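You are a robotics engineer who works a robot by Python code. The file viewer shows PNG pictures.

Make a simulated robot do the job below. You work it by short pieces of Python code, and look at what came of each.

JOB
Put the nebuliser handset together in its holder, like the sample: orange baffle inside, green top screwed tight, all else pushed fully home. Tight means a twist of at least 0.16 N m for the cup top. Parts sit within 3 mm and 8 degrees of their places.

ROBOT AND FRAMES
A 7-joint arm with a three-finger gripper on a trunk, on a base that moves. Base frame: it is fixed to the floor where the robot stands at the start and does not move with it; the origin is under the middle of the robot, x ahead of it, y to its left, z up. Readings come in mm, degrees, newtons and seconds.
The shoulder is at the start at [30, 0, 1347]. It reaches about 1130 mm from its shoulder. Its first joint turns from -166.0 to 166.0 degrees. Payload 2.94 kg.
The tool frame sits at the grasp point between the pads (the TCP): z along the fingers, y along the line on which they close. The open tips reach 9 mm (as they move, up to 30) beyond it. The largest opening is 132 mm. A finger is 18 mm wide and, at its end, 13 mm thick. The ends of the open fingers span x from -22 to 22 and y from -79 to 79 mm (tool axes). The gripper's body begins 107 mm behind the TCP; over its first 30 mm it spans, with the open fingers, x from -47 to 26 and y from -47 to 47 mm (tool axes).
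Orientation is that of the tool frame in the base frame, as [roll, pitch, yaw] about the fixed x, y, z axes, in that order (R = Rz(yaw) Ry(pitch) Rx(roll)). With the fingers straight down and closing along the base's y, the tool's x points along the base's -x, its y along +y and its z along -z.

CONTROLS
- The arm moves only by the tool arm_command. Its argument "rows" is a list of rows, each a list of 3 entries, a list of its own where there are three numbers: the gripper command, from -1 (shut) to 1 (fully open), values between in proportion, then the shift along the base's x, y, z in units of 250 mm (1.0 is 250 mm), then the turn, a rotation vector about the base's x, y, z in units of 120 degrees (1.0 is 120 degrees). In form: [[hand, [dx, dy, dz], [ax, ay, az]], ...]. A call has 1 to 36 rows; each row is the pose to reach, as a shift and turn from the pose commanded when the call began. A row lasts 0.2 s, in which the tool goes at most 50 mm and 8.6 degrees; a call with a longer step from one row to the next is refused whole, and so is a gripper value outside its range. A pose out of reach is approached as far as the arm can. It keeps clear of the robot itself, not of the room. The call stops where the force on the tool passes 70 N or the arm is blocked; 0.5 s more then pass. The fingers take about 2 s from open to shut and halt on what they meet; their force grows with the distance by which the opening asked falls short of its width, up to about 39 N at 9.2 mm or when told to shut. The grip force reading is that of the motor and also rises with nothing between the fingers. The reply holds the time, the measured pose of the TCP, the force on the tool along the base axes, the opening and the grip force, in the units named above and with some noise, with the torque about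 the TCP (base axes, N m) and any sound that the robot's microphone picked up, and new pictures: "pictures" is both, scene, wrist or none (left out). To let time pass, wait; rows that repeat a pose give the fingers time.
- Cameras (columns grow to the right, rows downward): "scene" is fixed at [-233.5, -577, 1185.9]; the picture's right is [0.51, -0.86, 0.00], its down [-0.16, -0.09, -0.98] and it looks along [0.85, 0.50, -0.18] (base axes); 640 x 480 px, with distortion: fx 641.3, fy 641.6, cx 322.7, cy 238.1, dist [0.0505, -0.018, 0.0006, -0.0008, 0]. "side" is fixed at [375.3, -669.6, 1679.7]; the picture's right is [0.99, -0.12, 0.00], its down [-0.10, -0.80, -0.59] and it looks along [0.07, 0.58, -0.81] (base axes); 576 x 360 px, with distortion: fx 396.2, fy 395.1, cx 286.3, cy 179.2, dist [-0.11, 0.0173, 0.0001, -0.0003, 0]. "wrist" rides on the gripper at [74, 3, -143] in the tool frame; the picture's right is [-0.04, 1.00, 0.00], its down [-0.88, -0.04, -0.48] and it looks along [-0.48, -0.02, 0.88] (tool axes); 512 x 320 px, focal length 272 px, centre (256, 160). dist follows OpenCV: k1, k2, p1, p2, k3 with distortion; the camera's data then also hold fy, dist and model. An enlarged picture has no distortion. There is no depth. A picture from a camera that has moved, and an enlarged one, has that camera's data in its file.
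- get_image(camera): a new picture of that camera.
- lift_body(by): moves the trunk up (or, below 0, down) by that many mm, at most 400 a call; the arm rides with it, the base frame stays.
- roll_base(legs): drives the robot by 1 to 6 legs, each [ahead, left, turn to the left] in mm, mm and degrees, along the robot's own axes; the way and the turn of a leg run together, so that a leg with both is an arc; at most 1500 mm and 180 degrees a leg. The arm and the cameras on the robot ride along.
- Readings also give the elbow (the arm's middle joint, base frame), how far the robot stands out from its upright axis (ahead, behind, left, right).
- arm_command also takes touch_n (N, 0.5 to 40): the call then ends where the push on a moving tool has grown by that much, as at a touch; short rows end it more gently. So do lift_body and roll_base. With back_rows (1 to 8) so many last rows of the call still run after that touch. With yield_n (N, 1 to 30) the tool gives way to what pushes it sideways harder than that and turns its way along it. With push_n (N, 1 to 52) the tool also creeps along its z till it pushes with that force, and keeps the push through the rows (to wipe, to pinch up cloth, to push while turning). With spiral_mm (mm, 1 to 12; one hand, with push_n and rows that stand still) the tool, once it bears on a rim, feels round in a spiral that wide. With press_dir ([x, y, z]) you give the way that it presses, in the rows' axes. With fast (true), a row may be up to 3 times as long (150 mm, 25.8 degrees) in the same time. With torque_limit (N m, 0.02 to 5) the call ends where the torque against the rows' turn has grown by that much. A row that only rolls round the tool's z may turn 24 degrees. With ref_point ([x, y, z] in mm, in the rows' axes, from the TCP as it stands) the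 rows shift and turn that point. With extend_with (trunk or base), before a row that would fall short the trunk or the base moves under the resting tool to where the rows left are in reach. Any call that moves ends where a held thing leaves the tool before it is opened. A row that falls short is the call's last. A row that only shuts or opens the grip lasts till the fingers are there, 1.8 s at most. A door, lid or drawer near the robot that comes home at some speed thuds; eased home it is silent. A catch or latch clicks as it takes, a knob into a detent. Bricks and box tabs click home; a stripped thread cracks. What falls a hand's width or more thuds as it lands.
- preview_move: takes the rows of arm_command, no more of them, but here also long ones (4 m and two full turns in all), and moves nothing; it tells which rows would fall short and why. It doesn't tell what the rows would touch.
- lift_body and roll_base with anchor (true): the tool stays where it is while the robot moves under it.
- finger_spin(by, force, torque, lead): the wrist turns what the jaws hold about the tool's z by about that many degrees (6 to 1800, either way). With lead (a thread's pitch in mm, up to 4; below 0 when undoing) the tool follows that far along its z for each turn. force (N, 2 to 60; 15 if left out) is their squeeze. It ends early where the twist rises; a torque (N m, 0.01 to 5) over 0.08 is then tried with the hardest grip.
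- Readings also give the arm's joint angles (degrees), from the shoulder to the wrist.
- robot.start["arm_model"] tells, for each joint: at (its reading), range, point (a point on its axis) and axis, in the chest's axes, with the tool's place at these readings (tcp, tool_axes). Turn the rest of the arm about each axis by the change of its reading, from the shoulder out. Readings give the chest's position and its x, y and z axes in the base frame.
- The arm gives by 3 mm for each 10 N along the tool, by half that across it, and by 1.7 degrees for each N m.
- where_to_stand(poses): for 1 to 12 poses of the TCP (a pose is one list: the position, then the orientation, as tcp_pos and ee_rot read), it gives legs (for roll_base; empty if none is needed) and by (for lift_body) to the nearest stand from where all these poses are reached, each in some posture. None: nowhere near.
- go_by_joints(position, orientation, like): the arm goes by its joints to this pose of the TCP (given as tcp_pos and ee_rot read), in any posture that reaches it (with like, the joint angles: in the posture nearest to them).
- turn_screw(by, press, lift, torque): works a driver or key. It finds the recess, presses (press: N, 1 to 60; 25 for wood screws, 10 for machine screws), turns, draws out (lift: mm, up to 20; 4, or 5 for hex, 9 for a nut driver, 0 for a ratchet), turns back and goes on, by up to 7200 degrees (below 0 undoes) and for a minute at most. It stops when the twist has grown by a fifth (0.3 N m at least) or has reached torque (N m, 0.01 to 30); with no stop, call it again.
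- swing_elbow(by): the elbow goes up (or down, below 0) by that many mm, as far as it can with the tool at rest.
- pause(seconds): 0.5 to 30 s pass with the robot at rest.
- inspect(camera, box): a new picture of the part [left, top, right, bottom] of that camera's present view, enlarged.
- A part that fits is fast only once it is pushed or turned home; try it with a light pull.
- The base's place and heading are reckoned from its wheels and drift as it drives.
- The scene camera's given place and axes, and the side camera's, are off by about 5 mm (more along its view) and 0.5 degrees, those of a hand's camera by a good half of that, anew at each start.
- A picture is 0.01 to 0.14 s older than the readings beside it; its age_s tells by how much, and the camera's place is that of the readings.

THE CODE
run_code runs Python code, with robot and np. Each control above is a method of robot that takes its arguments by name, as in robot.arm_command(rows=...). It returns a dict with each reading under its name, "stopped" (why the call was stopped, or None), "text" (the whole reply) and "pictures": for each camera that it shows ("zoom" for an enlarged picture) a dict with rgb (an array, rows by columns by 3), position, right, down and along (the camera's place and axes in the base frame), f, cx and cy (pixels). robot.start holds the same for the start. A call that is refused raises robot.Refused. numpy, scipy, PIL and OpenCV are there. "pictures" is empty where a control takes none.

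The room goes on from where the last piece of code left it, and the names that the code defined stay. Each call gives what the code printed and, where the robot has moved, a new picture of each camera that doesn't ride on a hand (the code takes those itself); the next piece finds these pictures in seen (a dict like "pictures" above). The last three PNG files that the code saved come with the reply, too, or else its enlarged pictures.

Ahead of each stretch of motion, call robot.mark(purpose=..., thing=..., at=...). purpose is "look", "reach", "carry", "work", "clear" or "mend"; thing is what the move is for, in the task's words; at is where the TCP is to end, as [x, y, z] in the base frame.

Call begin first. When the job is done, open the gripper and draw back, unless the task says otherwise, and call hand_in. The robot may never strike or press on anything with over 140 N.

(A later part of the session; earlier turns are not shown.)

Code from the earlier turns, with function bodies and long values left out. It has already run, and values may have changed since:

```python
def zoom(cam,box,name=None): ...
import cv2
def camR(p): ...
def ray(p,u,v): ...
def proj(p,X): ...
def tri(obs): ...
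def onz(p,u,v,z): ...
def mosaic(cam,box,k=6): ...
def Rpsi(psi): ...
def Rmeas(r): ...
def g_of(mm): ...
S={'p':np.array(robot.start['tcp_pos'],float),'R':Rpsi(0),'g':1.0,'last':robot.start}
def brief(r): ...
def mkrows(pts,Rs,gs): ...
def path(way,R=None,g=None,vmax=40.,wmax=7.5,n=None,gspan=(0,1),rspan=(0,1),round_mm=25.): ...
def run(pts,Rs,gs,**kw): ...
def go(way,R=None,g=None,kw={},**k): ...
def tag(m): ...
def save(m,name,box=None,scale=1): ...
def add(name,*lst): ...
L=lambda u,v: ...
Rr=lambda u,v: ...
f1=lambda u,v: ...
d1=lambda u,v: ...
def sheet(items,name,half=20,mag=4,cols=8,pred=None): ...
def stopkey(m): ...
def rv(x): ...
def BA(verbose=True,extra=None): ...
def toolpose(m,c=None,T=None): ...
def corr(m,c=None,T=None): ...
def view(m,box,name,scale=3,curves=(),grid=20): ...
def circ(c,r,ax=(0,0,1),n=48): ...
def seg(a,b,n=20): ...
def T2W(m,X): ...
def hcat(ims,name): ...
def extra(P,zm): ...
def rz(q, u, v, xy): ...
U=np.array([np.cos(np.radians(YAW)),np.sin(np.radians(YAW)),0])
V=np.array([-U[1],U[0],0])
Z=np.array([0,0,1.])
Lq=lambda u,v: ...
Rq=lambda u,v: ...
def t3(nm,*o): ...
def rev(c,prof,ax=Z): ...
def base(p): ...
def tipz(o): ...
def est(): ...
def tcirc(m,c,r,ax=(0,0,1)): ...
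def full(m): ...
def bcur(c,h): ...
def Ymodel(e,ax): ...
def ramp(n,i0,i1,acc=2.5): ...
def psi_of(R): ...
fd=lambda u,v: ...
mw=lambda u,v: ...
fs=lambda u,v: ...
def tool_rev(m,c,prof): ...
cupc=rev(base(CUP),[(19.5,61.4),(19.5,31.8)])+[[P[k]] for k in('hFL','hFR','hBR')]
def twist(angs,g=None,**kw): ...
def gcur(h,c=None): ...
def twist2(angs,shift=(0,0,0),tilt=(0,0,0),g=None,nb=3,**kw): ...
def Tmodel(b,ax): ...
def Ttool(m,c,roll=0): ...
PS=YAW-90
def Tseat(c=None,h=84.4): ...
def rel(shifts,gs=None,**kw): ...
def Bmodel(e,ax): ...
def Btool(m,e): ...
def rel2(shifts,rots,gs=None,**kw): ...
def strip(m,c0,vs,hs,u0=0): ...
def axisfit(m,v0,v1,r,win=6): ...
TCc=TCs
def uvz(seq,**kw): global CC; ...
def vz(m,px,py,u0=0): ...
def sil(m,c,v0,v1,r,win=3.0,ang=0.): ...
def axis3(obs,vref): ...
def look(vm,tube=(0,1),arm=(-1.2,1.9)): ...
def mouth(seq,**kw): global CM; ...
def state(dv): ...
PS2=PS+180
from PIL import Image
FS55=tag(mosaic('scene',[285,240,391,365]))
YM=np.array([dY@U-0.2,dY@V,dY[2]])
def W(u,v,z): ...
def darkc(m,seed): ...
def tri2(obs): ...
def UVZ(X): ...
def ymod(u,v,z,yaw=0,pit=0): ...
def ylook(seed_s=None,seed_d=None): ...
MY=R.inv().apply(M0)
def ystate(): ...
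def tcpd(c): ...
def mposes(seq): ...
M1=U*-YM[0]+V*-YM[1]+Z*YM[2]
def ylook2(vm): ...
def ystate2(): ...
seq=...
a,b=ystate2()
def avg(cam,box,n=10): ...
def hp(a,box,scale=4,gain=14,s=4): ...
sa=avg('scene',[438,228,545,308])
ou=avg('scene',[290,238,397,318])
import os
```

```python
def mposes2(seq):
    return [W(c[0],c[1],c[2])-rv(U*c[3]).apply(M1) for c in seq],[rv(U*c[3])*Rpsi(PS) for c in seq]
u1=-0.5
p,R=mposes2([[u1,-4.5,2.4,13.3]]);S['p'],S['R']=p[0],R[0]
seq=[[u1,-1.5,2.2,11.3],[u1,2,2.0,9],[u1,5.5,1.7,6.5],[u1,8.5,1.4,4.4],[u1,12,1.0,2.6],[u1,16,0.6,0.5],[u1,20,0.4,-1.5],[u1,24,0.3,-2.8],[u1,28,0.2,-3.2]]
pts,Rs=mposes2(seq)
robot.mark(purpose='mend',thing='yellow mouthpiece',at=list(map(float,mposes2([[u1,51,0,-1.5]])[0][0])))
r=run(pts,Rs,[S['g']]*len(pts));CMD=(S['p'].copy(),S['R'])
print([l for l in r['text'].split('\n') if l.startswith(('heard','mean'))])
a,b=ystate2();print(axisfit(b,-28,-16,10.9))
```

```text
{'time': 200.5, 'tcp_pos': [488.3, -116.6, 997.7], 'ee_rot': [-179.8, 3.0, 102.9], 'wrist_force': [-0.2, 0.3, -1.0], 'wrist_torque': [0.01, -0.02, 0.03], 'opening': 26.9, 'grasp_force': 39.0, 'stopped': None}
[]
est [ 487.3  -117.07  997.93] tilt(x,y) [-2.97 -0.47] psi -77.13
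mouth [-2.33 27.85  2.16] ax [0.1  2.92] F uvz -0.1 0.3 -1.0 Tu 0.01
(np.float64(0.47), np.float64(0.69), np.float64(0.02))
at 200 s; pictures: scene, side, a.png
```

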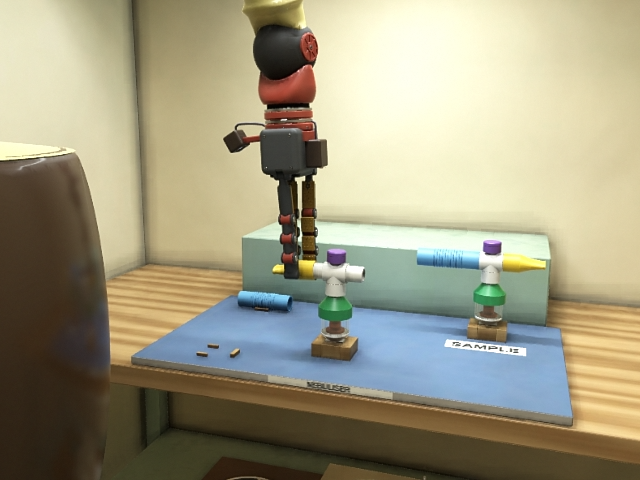

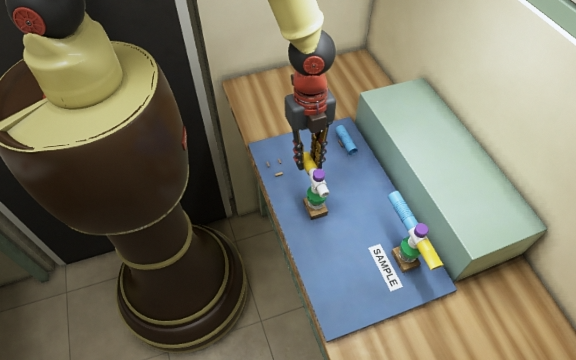

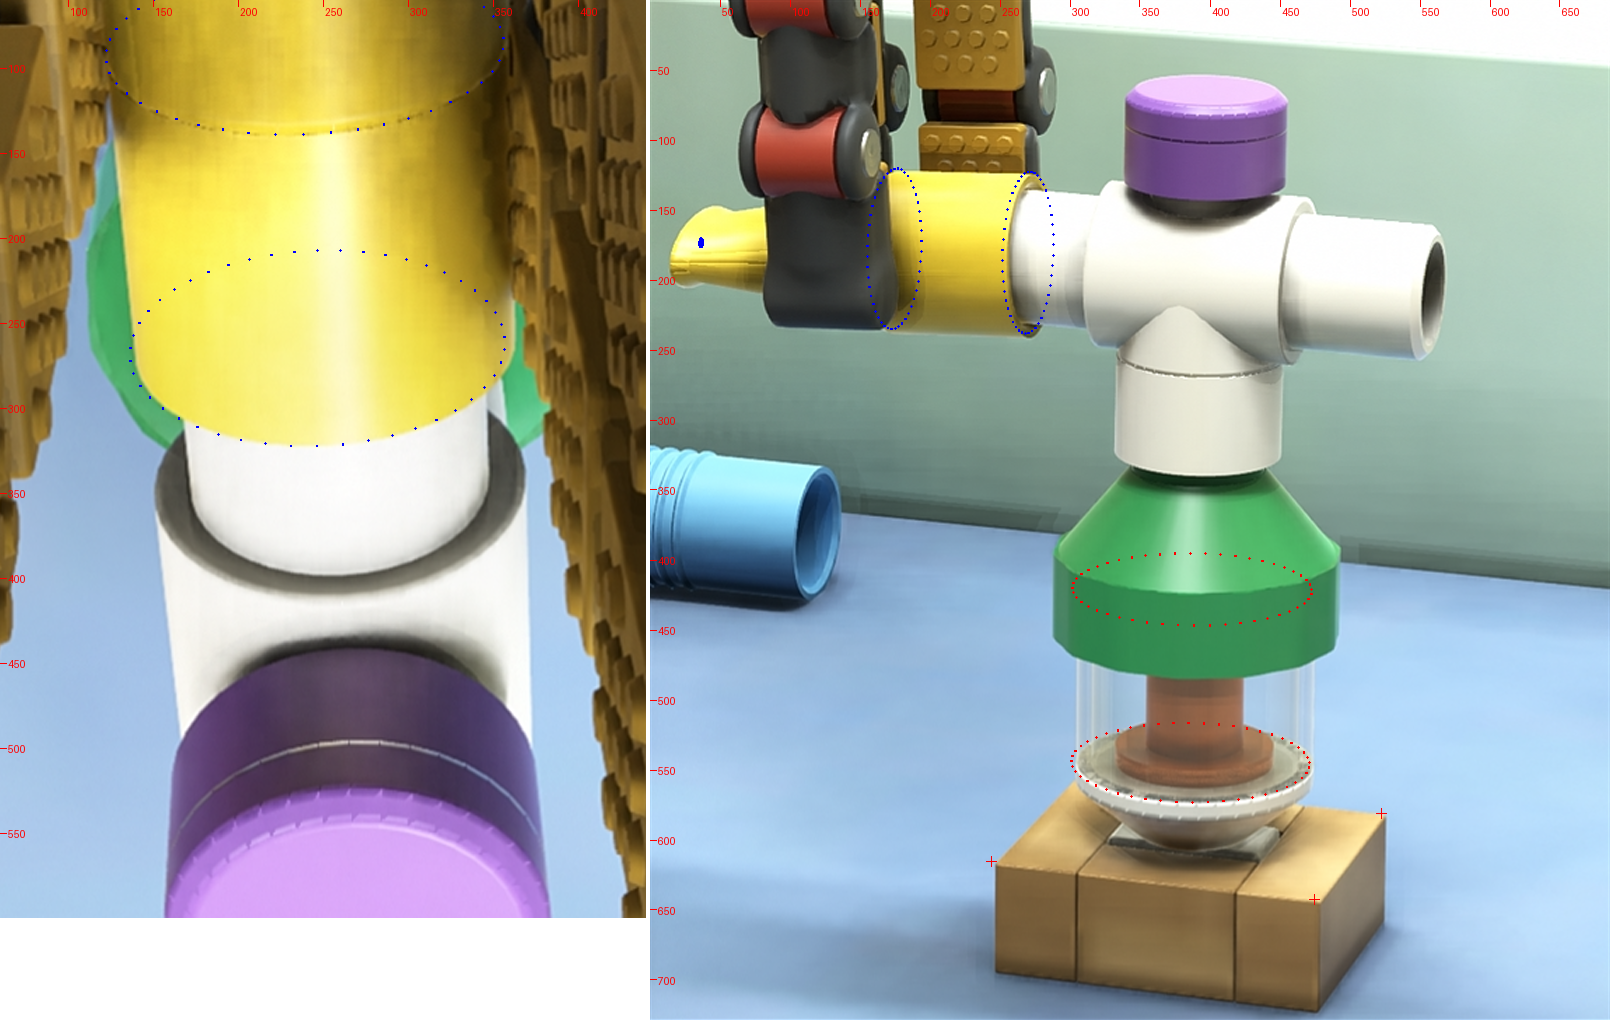

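```python
S['p'],S['R']=CMD[0].copy(),CMD[1]
p1,R1=mposes2([[u1,32,-0.1,-2.4],[u1,37,-0.3,-1.8],[u1,42,-0.4,-1.5],[u1,47,-0.2,-1.2]])
r=run(p1,R1,[S['g']]*4,touch_n=6)
b=tag(mosaic('scene',[290,240,396,320]));fit=axisfit(b,-34,-20,10.9);print(fit)
w=est();t,R=toolpose(w);print('mouth',UVZ(t+R.apply(MY)))
M0=U*YM[0]+V*YM[1]+Z*YM[2]
if r['stopped'] is None and abs(fit[0])<2.0:
    tg=W(0.4,-43.0,0.0)-rv(U*-1.0).apply(M0)
    way=[W(0,80,50),W(0,55,76),W(0,-55,76),W(0,-86,48),W(0,-86,22),tg]
    ptsd,_,_=path(way,n=36,round_mm=22);ptsd=np.array([S['p']]+ptsd);sd=np.r_[0,np.cumsum(np.linalg.norm(np.diff(ptsd,axis=0),axis=1))]
    n=28;fr=ramp(n,0,n,acc=3)
    p2=[np.array([np.interp(f*sd[-1],sd,ptsd[:,k]) for k in range(3)]) for f in fr]
    fa=ramp(n,0,24,acc=2.5)
    R2=[rv(U*(-1.2+0.2*f))*Rpsi(PS+180*f) for f in fa]
    robot.mark(purpose='carry',thing='yellow mouthpiece',at=list(map(float,tg)))
    r=run(p2,R2,[S['g']]*len(p2));CMD=(S['p'].copy(),S['R'])
    a,b,c,ym=ylook()
    print('arm wrist',axis3(sil(a,(0,0),-32,-23,10.9)+sil(b,(0,0),-34,-20,10.9),-38))
    print('arm scene both',axisfit(b,-34,-20,10.9),axisfit(b,20,32,10.9))
    hcat([view(a,[80,60,420,560],None,2.0,ym,grid=50),view(b,[300,120,640,320],None,3.0,ym,grid=50)],'a.png')
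else: view(b,full(b),'a.png',2)
```

```text
{'time': 201.7, 'tcp_pos': [484.6, -98.3, 998.3], 'ee_rot': [-179.4, 1.1, 103.1], 'wrist_force': [0.2, 0.9, -0.4], 'wrist_torque': [-0.03, -0.01, 0.03], 'opening': 26.9, 'grasp_force': 39.4, 'stopped': None}
(np.float64(0.63), np.float64(0.67), np.float64(0.02))
est [483.7  -98.87 998.67] tilt(x,y) [-1.12  0.27] psi -76.95
mouth [-1.87 47.09  1.93]
{'time': 208.3, 'tcp_pos': [517.4, -240.0, 996.4], 'ee_rot': [179.8, -0.9, -77.4], 'wrist_force': [0.8, -0.2, -0.1], 'wrist_torque': [0.01, 0.01, 0.01], 'opening': 26.9, 'grasp_force': 38.7, 'stopped': None}
est [ 516.13 -239.73  996.5 ] tilt(x,y) [-0.89 -0.08] psi 102.57
tip [  -0.01 -100.05   -0.38] 435 512 wrist-frame mouth [ -0.51 -42.58  -1.15] ax [ 0.21 -0.96]
arm wrist {'u': np.float64(1.01), 'z': np.float64(0.39), 'yaw_du_dv': np.float64(-1.25), 'pitch': np.float64(0.74), 'med': 0.015}
arm scene both (np.float64(0.42), np.float64(0.71), np.float64(0.02)) (np.float64(0.63), np.float64(1.11), np.float64(0.03))
at 208 s; pictures: scene, side, a.png
```

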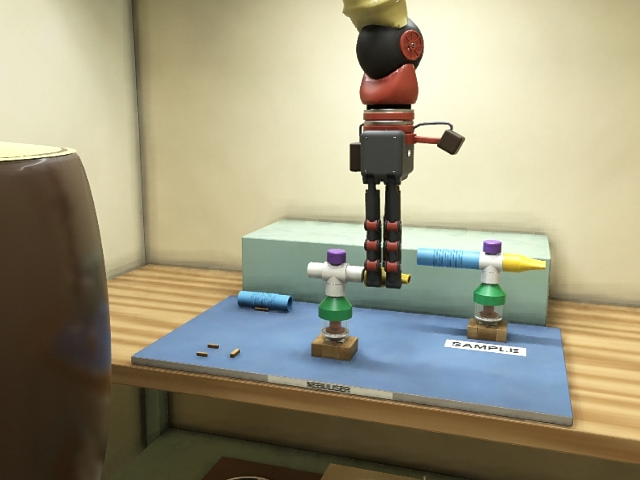

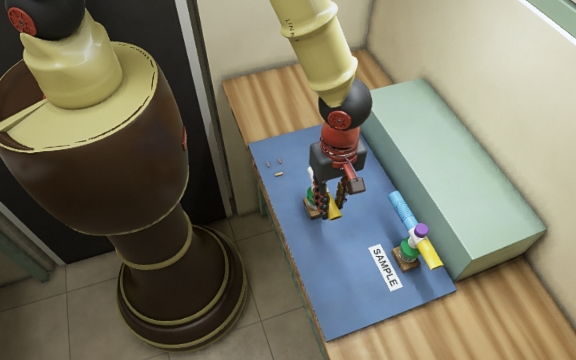

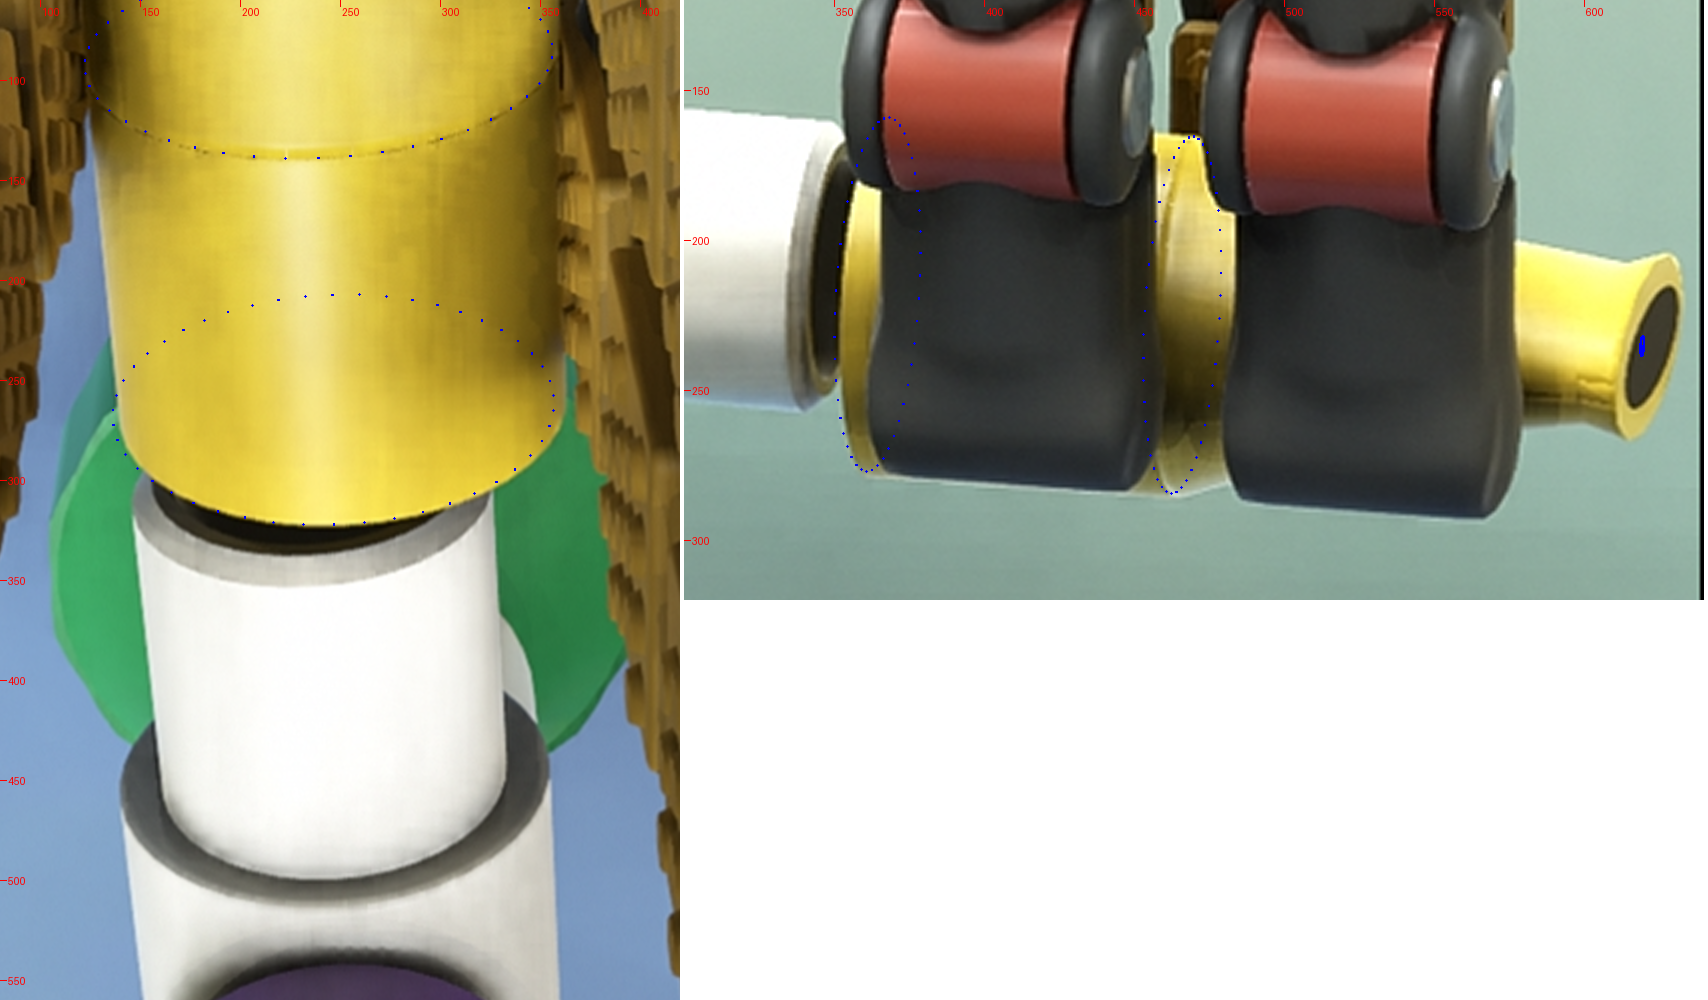

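```python
CM=np.zeros(4)
robot.mark(purpose='work',thing='yellow mouthpiece',at=list(map(float,S['p']+V*35+U*1.6+Z*2.5)))
seq=[[1.2,0.8,1.4,0],[1.6,2,1.8,0],[1.6,4,1.9,0],[1.6,6,2.1,-0.5],[1.6,8.5,2.7,-1.4],[1.5,11.5,3.3,-2.2],[1.4,15,3.4,-2.6],[1.3,19,3.2,-2.7],[1.3,23,3.0,-2.8],[1.3,27,2.8,-2.9],[1.3,31,2.6,-3.0],[1.3,34.5,2.5,-3.5]]
r=mouth(seq,touch_n=6)
a,b=ystate();print(axisfit(b,27,40,10.9))
```

```text
{'time': 211.1, 'tcp_pos': [510.7, -204.8, 1000.5], 'ee_rot': [179.7, -4.6, -77.5], 'wrist_force': [-0.1, -2.5, 2.9], 'wrist_torque': [0.02, 0.02, 0.03], 'opening': 26.9, 'grasp_force': 39.1, 'stopped': None}
[]
est [ 510.41 -204.44 1001.15] tilt(x,y) [-4.56 -0.76] psi 102.61
mouth [ 1.51 -8.39  1.78] ax [ 0.15 -4.69] F uvz -0.6 -2.4 2.9 Tu 0.02
(np.float64(-5.93), np.float64(-0.8), np.float64(0.07))
at 211 s; pictures: scene, side, a.png
```

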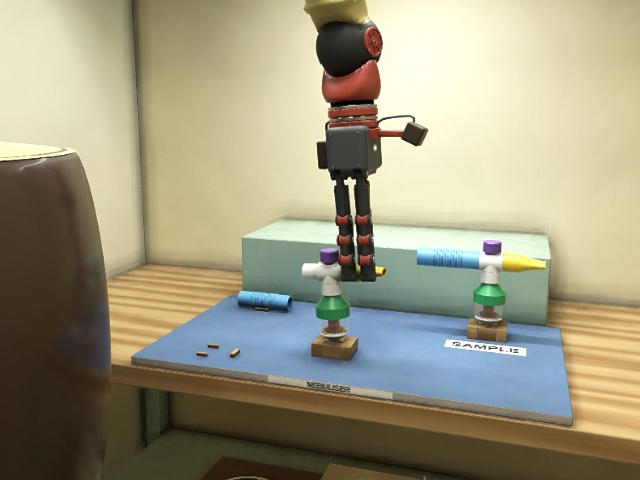

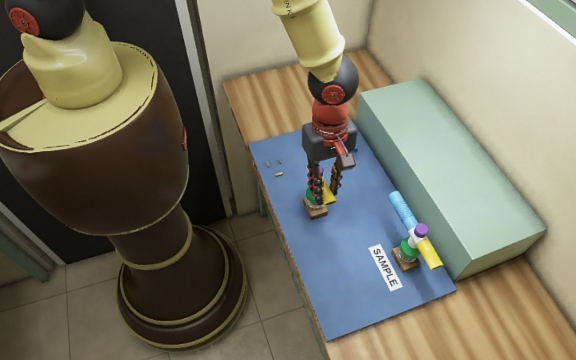

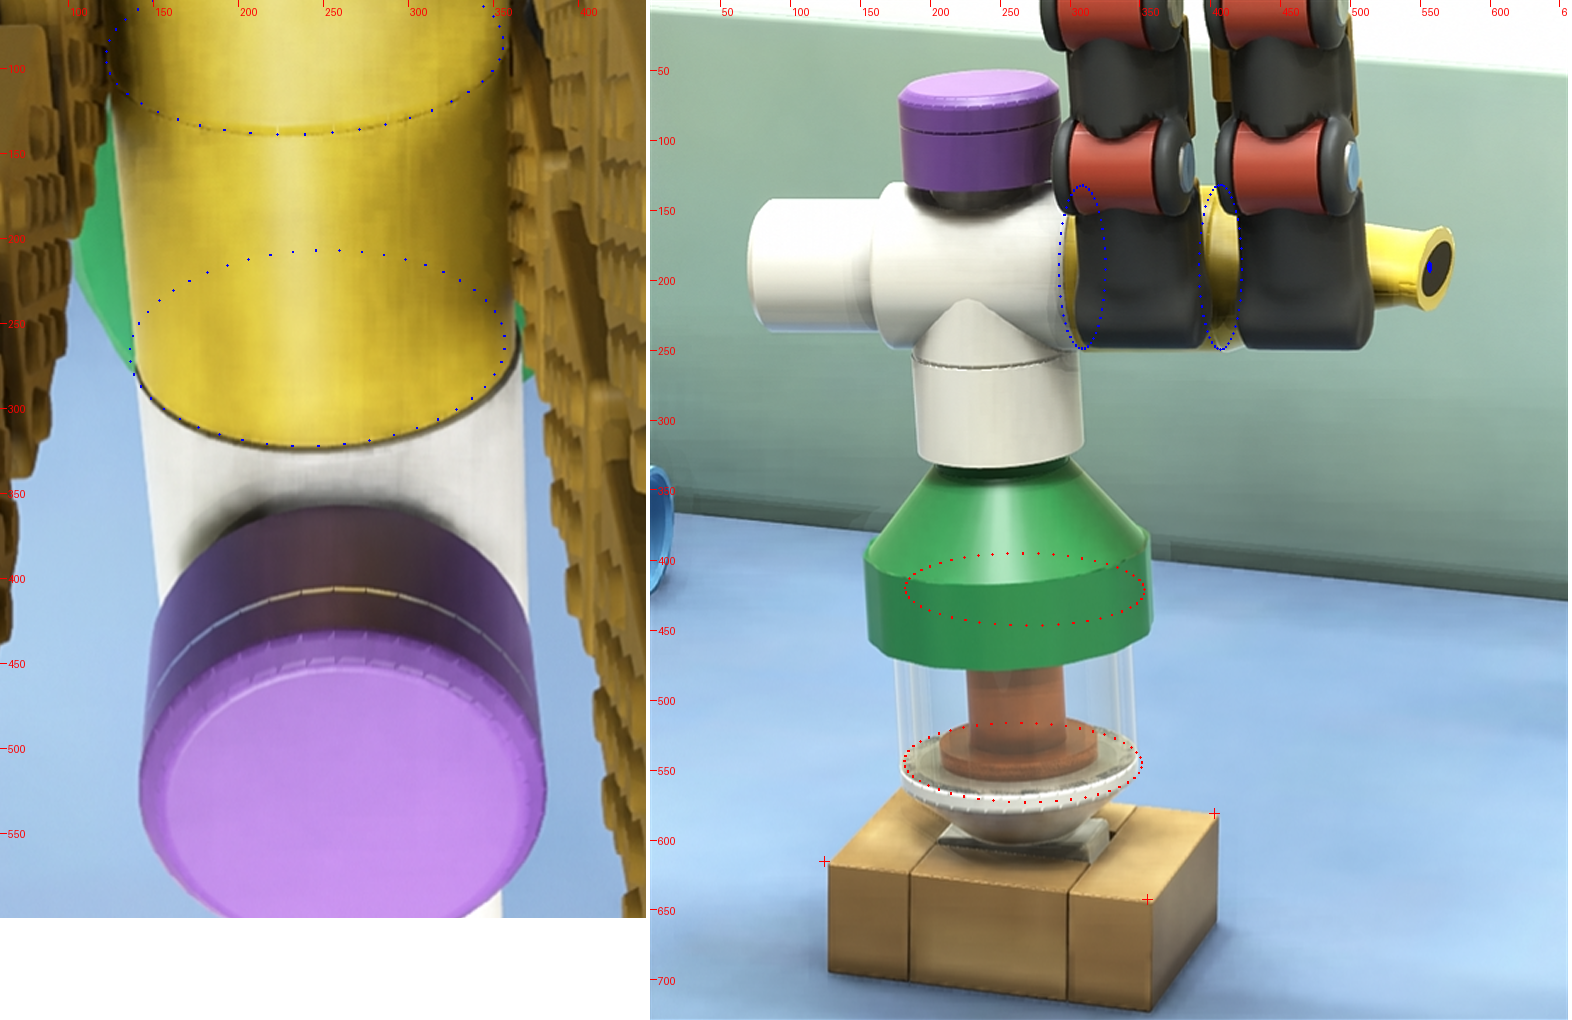

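```python
CM=np.zeros(4)
robot.mark(purpose='clear',thing='yellow mouthpiece',at=list(map(float,W(0,-44,22))))
g0=S['g']
r=mouth([[-0.2,-3,0,1.6],[-0.4,-6.5,-0.3,3.3],[-0.5,-9.0,-0.6,4.4],[-0.5,-9.0,-0.6,4.4],[-0.5,-9.0,-0.6,4.4]],gs=[g0,g0,g0,g_of(40),g_of(52)])
w=est()
b=tag(mosaic('scene',[290,240,400,362]));view(b,full(b),'b.png',1.2,cupc,grid=50);print(axisfit(b,20,32,10.9))
```

```text
{'time': 212.8, 'tcp_pos': [512.5, -214.6, 999.5], 'ee_rot': [179.9, -0.1, -77.4], 'wrist_force': [0.3, 0.7, -0.3], 'wrist_torque': [-0.03, 0.01, -0.03], 'opening': 52.5, 'grasp_force': 0.2, 'stopped': None}
['mean force: [0.32, -0.14, -0.05]']
est [ 511.88 -214.7   999.04] tilt(x,y) [-0.06  0.04] psi 102.64
(np.float64(0.07), np.float64(0.76), np.float64(0.02))
at 213 s; pictures: scene, side, b.png
```

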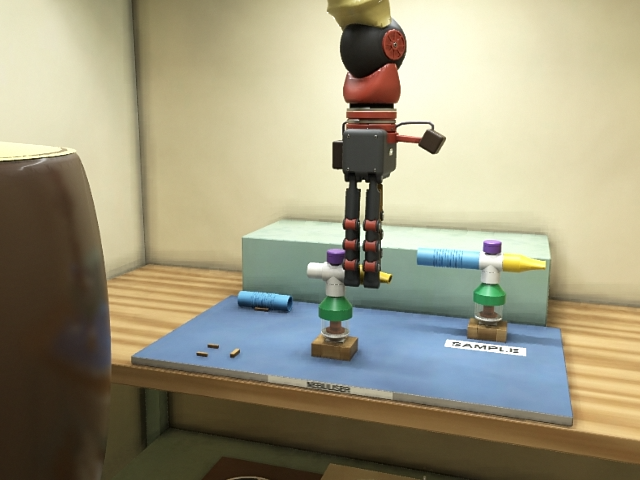

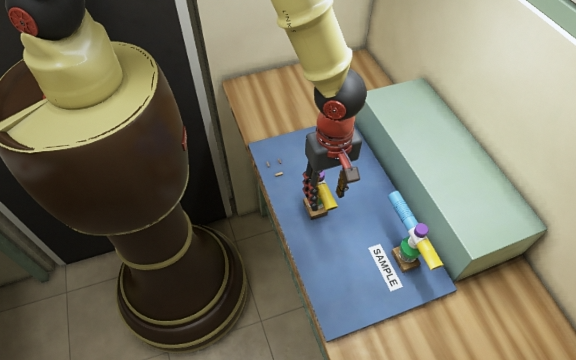

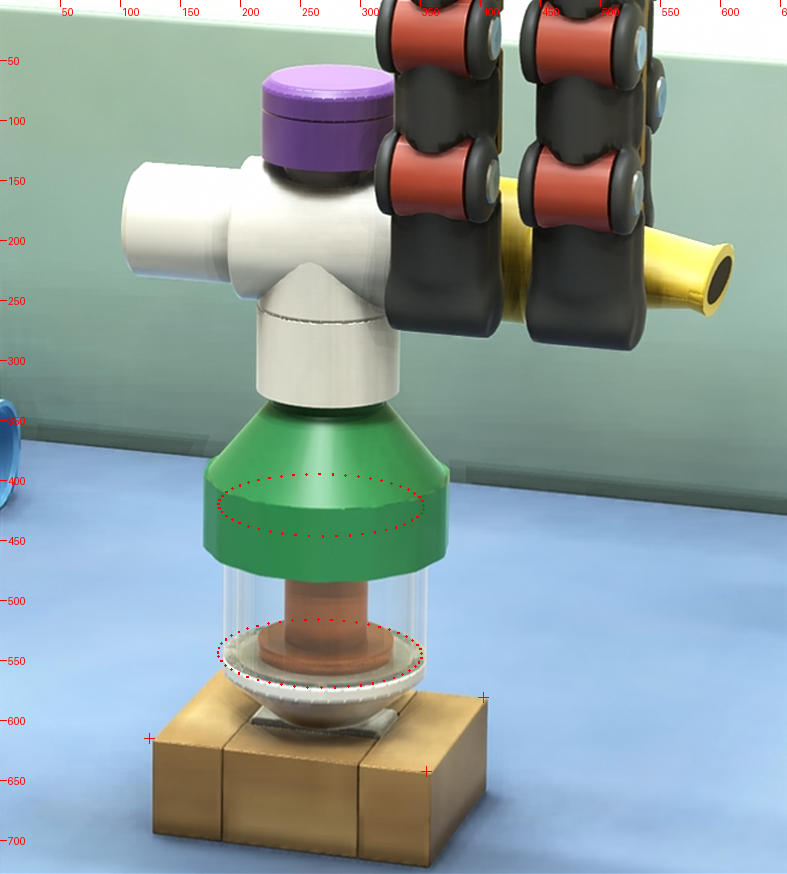

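```python
tg=W(0.3,-18.6,24)
robot.mark(purpose='reach',thing='yellow mouthpiece',at=list(map(float,tg)))
n=13;fa=ramp(n,0,n,acc=2.5)
pts,_,_=path([W(0,-34,42),W(0.3,-18.6,42),tg],n=n,round_mm=14)
Rs=[Rpsi(PS2-90*f) for f in fa];gs=[g_of(min(130,52+13*(i+1))) for i in range(n)]
print(max(np.degrees((Rs[i+1]*Rs[i].inv()).magnitude()) for i in range(len(Rs)-1)))
r=run(pts,Rs,gs)
w=est()
FS60=tag(mosaic('scene',[270,225,400,330]));MW60=tag(mosaic('wrist',[130,80,390,240],k=2));FD60=tag(mosaic('side',[270,150,366,230]))
hcat([view(FS60,full(FS60),None,1.2,grid=50),view(MW60,full(MW60),None,1.6,grid=50)],'a.png')
```

```text
7.894736842105283
{'time': 215.8, 'tcp_pos': [507.5, -188.8, 998.9], 'ee_rot': [179.7, -0.2, -167.7], 'wrist_force': [0.4, -0.1, 0.0], 'wrist_torque': [-0.01, 0.03, -0.04], 'opening': 129.9, 'grasp_force': 0.0, 'stopped': None}
est [ 507.31 -189.06  998.92] tilt(x,y) [0.26 0.28] psi 12.31
at 216 s; pictures: scene, side, a.png
```

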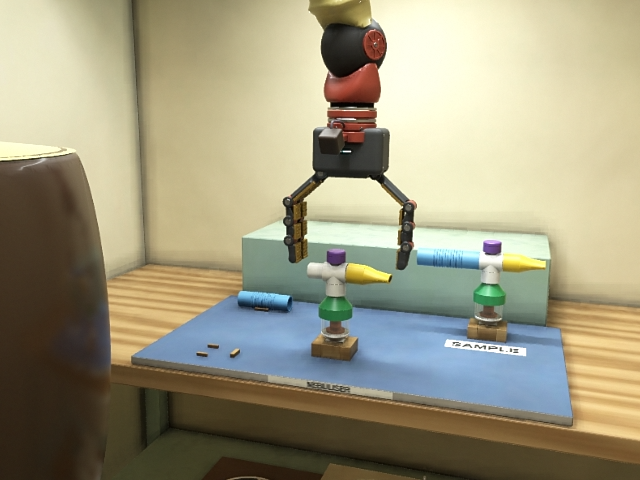

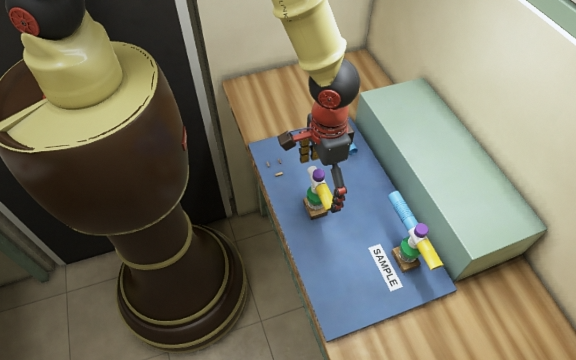

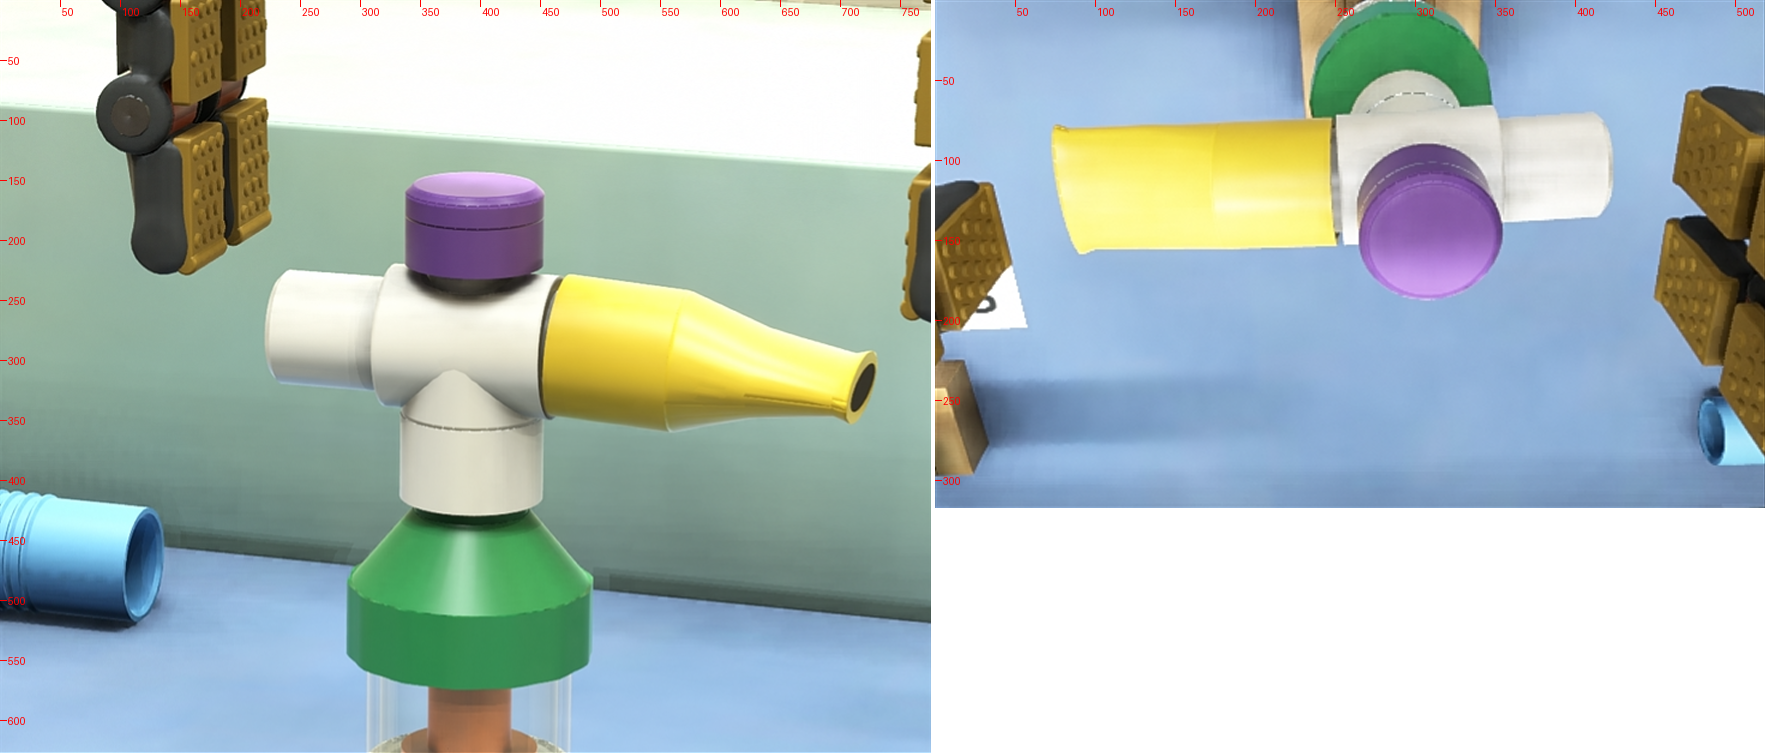

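```python
cs,n1=darkc(FS60,(720,323));print(cs,n1)
q=corr(FS60);d=q['along']+q['right']*(cs[0]-q['cx'])/q['f']+q['down']*(cs[1]-q['cy'])/q['f']
for uu in (0,1,2):
    s=(uu-(q['position']-TCc)@U)/(d@U);print(uu,UVZ(q['position']+s*d))
t,R=toolpose(MW60);print('tcp',UVZ(t))
ax=V+Z*np.radians(3)+U*np.radians(-1);e=W(0.6,-17.9,0.3)
ym=[(c,'blue') for c in rev(e,[(13.1,0),(13.1,23),(0.7,57.3)],-ax/np.linalg.norm(ax))]
tm=Tmodel(W(0.2,-0.8,0.7)-29.9*Z,V)
pads=[(T2W(MW60,np.array([[x,y,z]])),'green') for x in(-22,-4,4,22) for y in(65,) for z in(9.5,-15)]+[(T2W(MW60,np.array([[x,-65,z]])),'green') for x in(-9,9) for z in(9.5,-15)]
hcat([view(FS60,[60,60,770,440],None,1.3,tm+ym+pads,grid=50),view(MW60,[0,30,520,240],None,1.8,tm+ym+pads,grid=50)],'a.png')
view(FD60,full(FD60),'b.png',1.8,tm+ym+pads,grid=50)
```

```text
[718.78 322.52] 436
0 [ -0.   -75.21  -1.95]
1 [  1.   -75.01  -2.21]
2 [  2.   -74.81  -2.48]
tcp [  1.73 -18.28  23.47]
at 216 s; pictures: a.png, b.png
```

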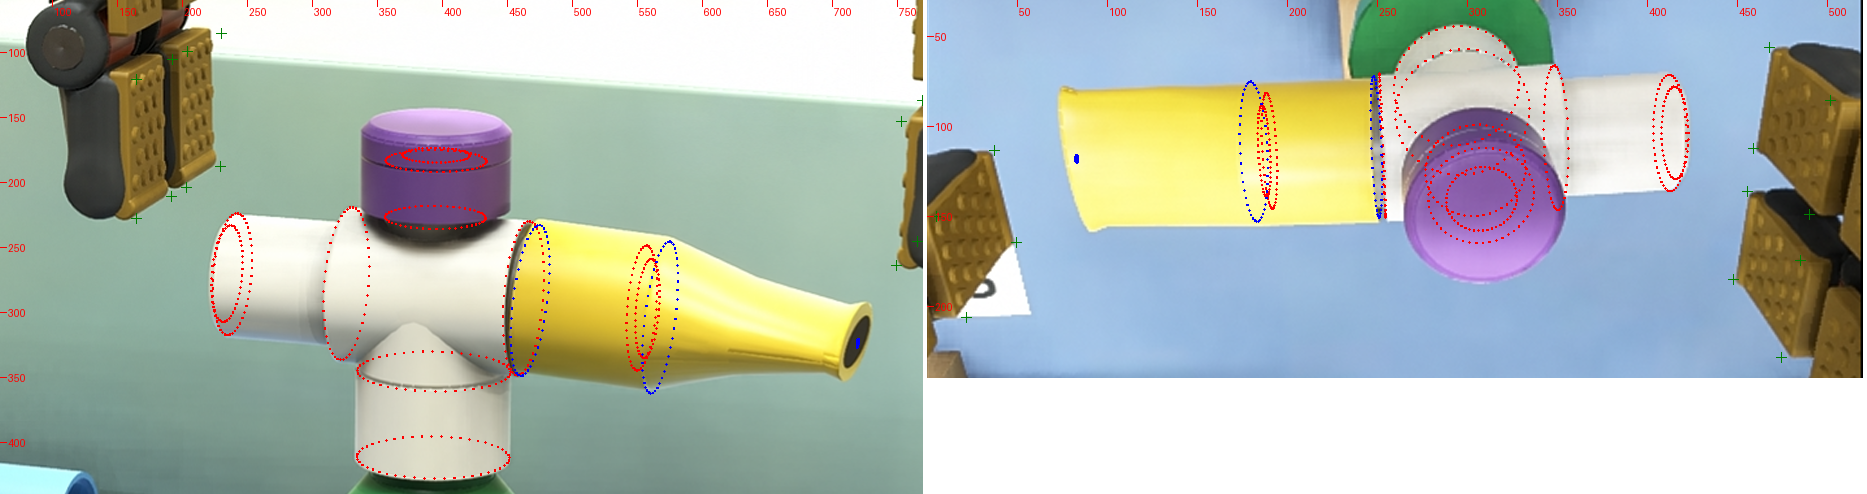

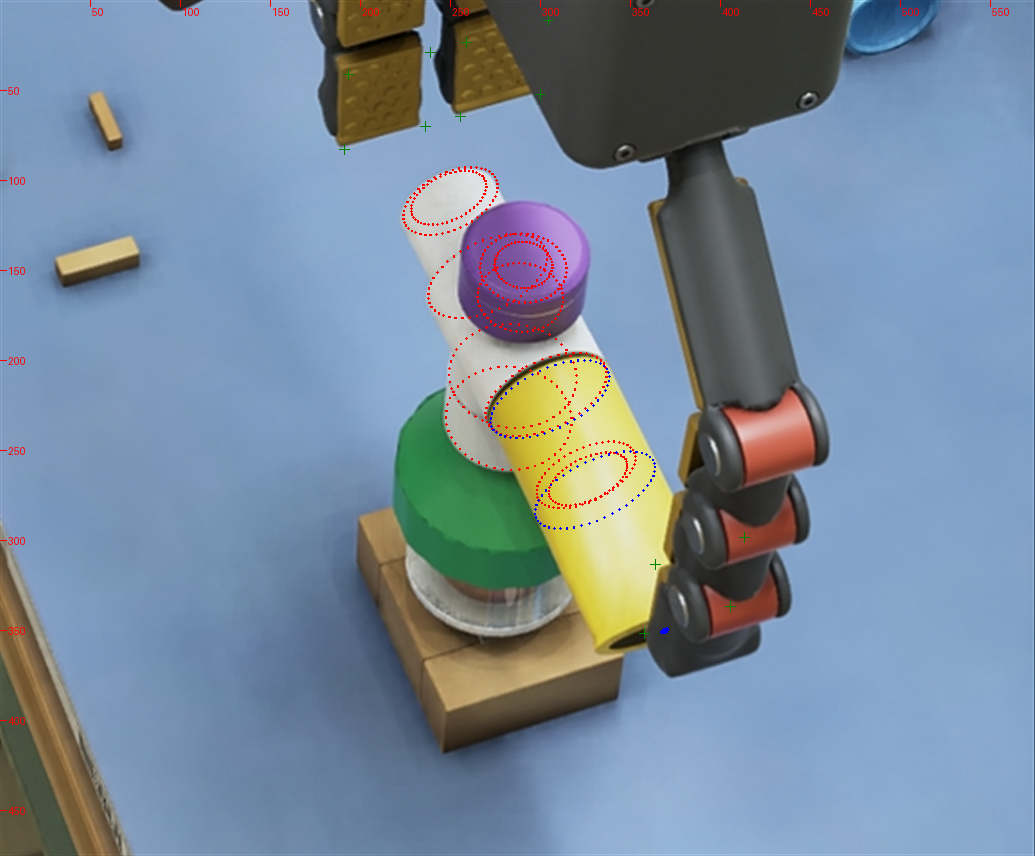

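```python
tg=W(0.7,-18.6,6.0)
robot.mark(purpose='work',thing='yellow mouthpiece',at=list(map(float,tg)))
pts,Rs,gs=path([tg],Rpsi(12.57-0.3),g_of(124),n=4)
pts+=[tg]*6;Rs+=[Rs[-1]]*6;gs+=[g_of(118),g_of(113),g_of(108),g_of(99),g_of(99),g_of(99)]
r=run(pts,Rs,gs);print(r['text'])
w=est()
FS61=tag(mosaic('scene',[280,235,405,360]));MW61=tag(mosaic('wrist',[130,80,390,240],k=2))
hcat([view(FS61,full(FS61),None,1.2,cupc,grid=50),view(MW61,full(MW61),None,1.6,grid=50)],'a.png')
```

```text
{'time': 224.2, 'tcp_pos': [505.4, -190.2, 981.5], 'ee_rot': [180.0, -0.2, -167.6], 'wrist_force': [0.5, -0.3, 5.0], 'wrist_torque': [0.02, 0.0, -0.05], 'opening': 110.3, 'grasp_force': 35.5, 'stopped': None}
time: 224.2
tcp_pos: [505.4, -190.2, 981.5]
ee_rot: [180.0, -0.2, -167.6]
wrist_force: [0.5, -0.3, 5.0]
mean force: [0.04, -0.03, 3.74]
wrist_torque: [0.02, 0.0, -0.05]
opening: 110.3
grasp_force: 35.5
joint angles: [21.8, 24.9, 37.2, 95.3, 0.0, 22.4, -34.1]
elbow: [321.4, -116.8, 1619.4]
joints allow a turn about the tool's z of: [200.0, -130.0]
trunk travel left (down, up): [-411.0, 129.0]
robot x, y, heading: [2.2, -3.3, 0.1]
stands out: [569.0, 270.0, 270.0, 270.0]
chest position: [6.9, -1.9, 1345.8]
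chest axes: [[1.0, 0.0, -0.0042], [0.0, 1.0, 0.0006], [0.0042, -0.0006, 1.0]]
est [ 505.73 -190.19  981.43] tilt(x,y) [-0.03  0.14] psi 12.37
at 225 s; pictures: scene, side, a.png
```

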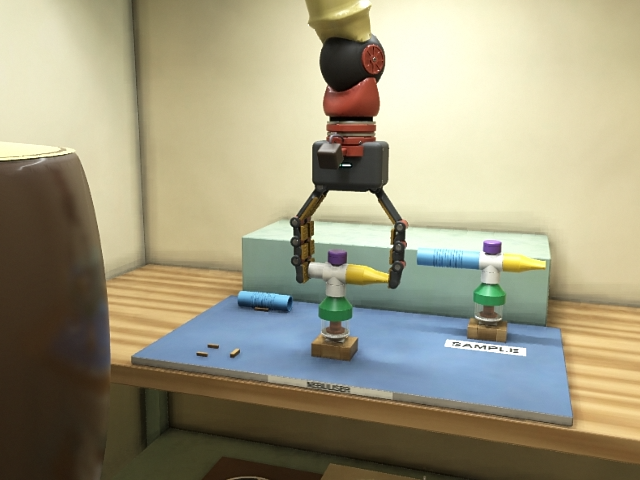

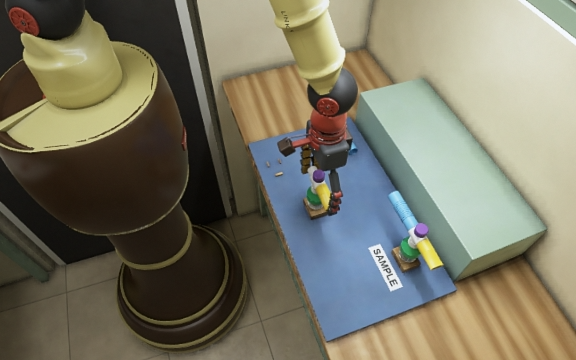

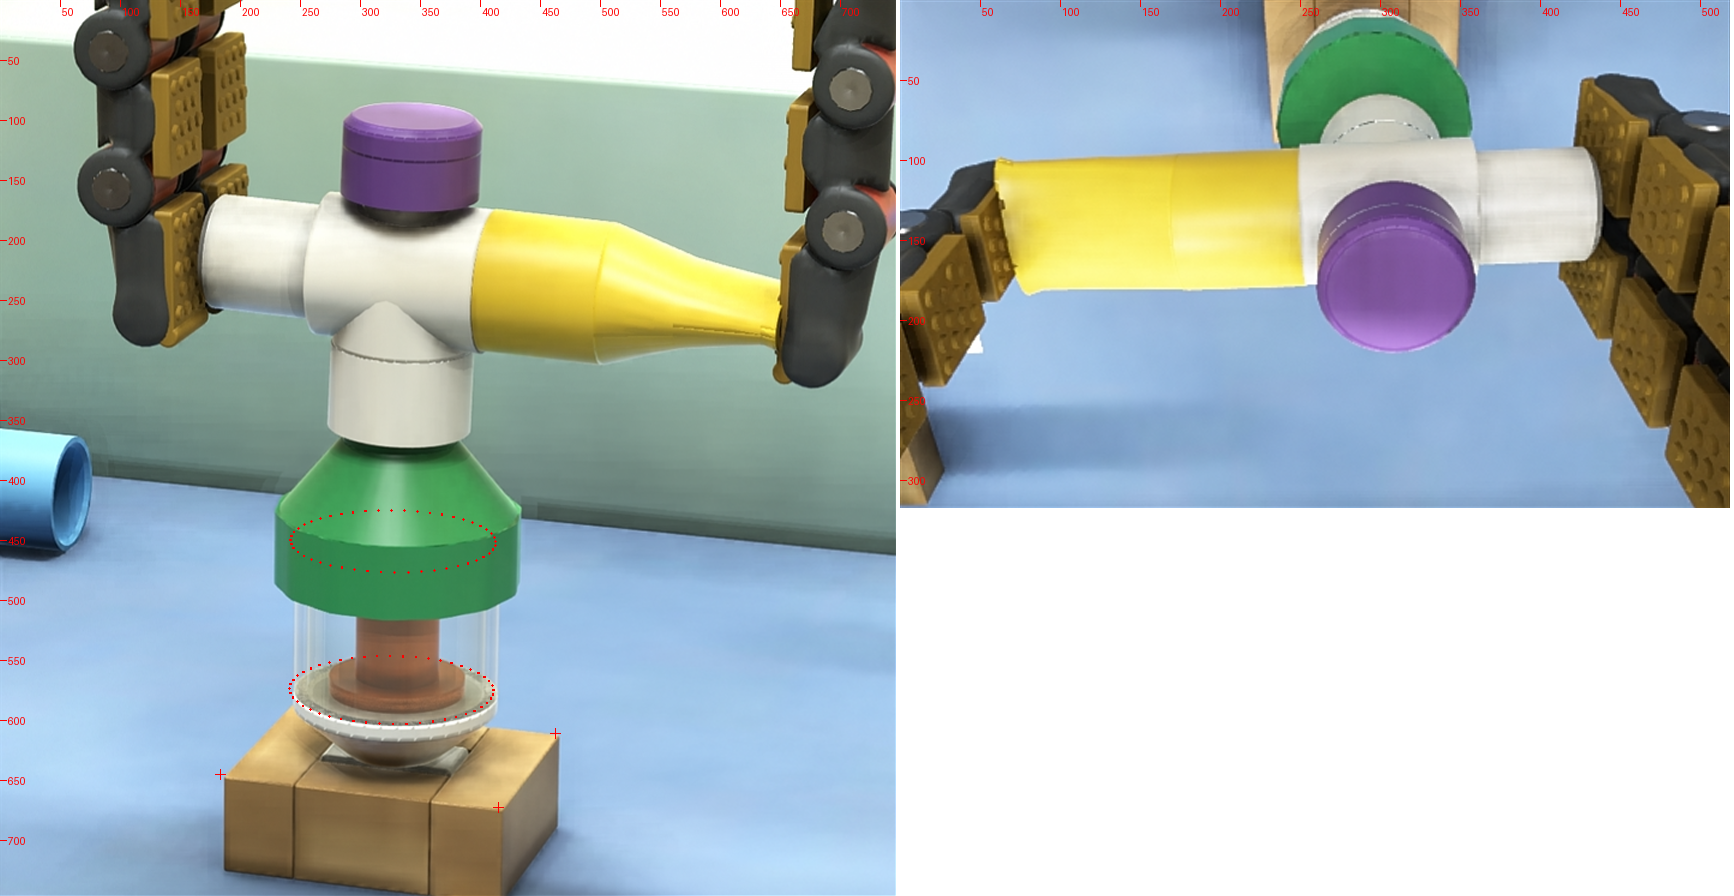

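```python
robot.mark(purpose='work',thing='T-piece',at=list(map(float,S['p']+Z*3)))
r=rel([[0,0,-1.5],[0,0,-3.2],[0,0,-3.2],[0,0,-3.2]])
b1=tag(mosaic('scene',[285,240,391,365]))
r=rel([[0,0,2.5],[0,0,5.5],[0,0,8.0],[0,0,8.0],[0,0,8.0]])
w=est()
b2=tag(mosaic('scene',[285,240,391,365]))
hcat([view(b1,[100,40,520,740],None,1.3,cupc,grid=50),view(b2,[100,40,520,740],None,1.3,cupc,grid=50)],'a.png')
```

```text
{'time': 225.5, 'tcp_pos': [505.8, -190.3, 981.1], 'ee_rot': [179.9, -0.2, -167.6], 'wrist_force': [-0.8, 0.4, 9.3], 'wrist_torque': [0.13, 0.05, -0.01], 'opening': 110.3, 'grasp_force': 35.3, 'stopped': None}
['mean force: [0.18, 0.44, 8.45]']
{'time': 226.7, 'tcp_pos': [506.8, -190.3, 985.7], 'ee_rot': [-179.9, -0.1, -167.6], 'wrist_force': [0.2, 1.2, -0.3], 'wrist_torque': [-0.03, -0.06, 0.06], 'opening': 110.3, 'grasp_force': 35.6, 'stopped': None}
['mean force: [0.6, 0.03, -0.84]']
est [ 506.17 -190.21  985.51] tilt(x,y) [-0.11  0.07] psi 12.34
at 227 s; pictures: scene, side, a.png
```

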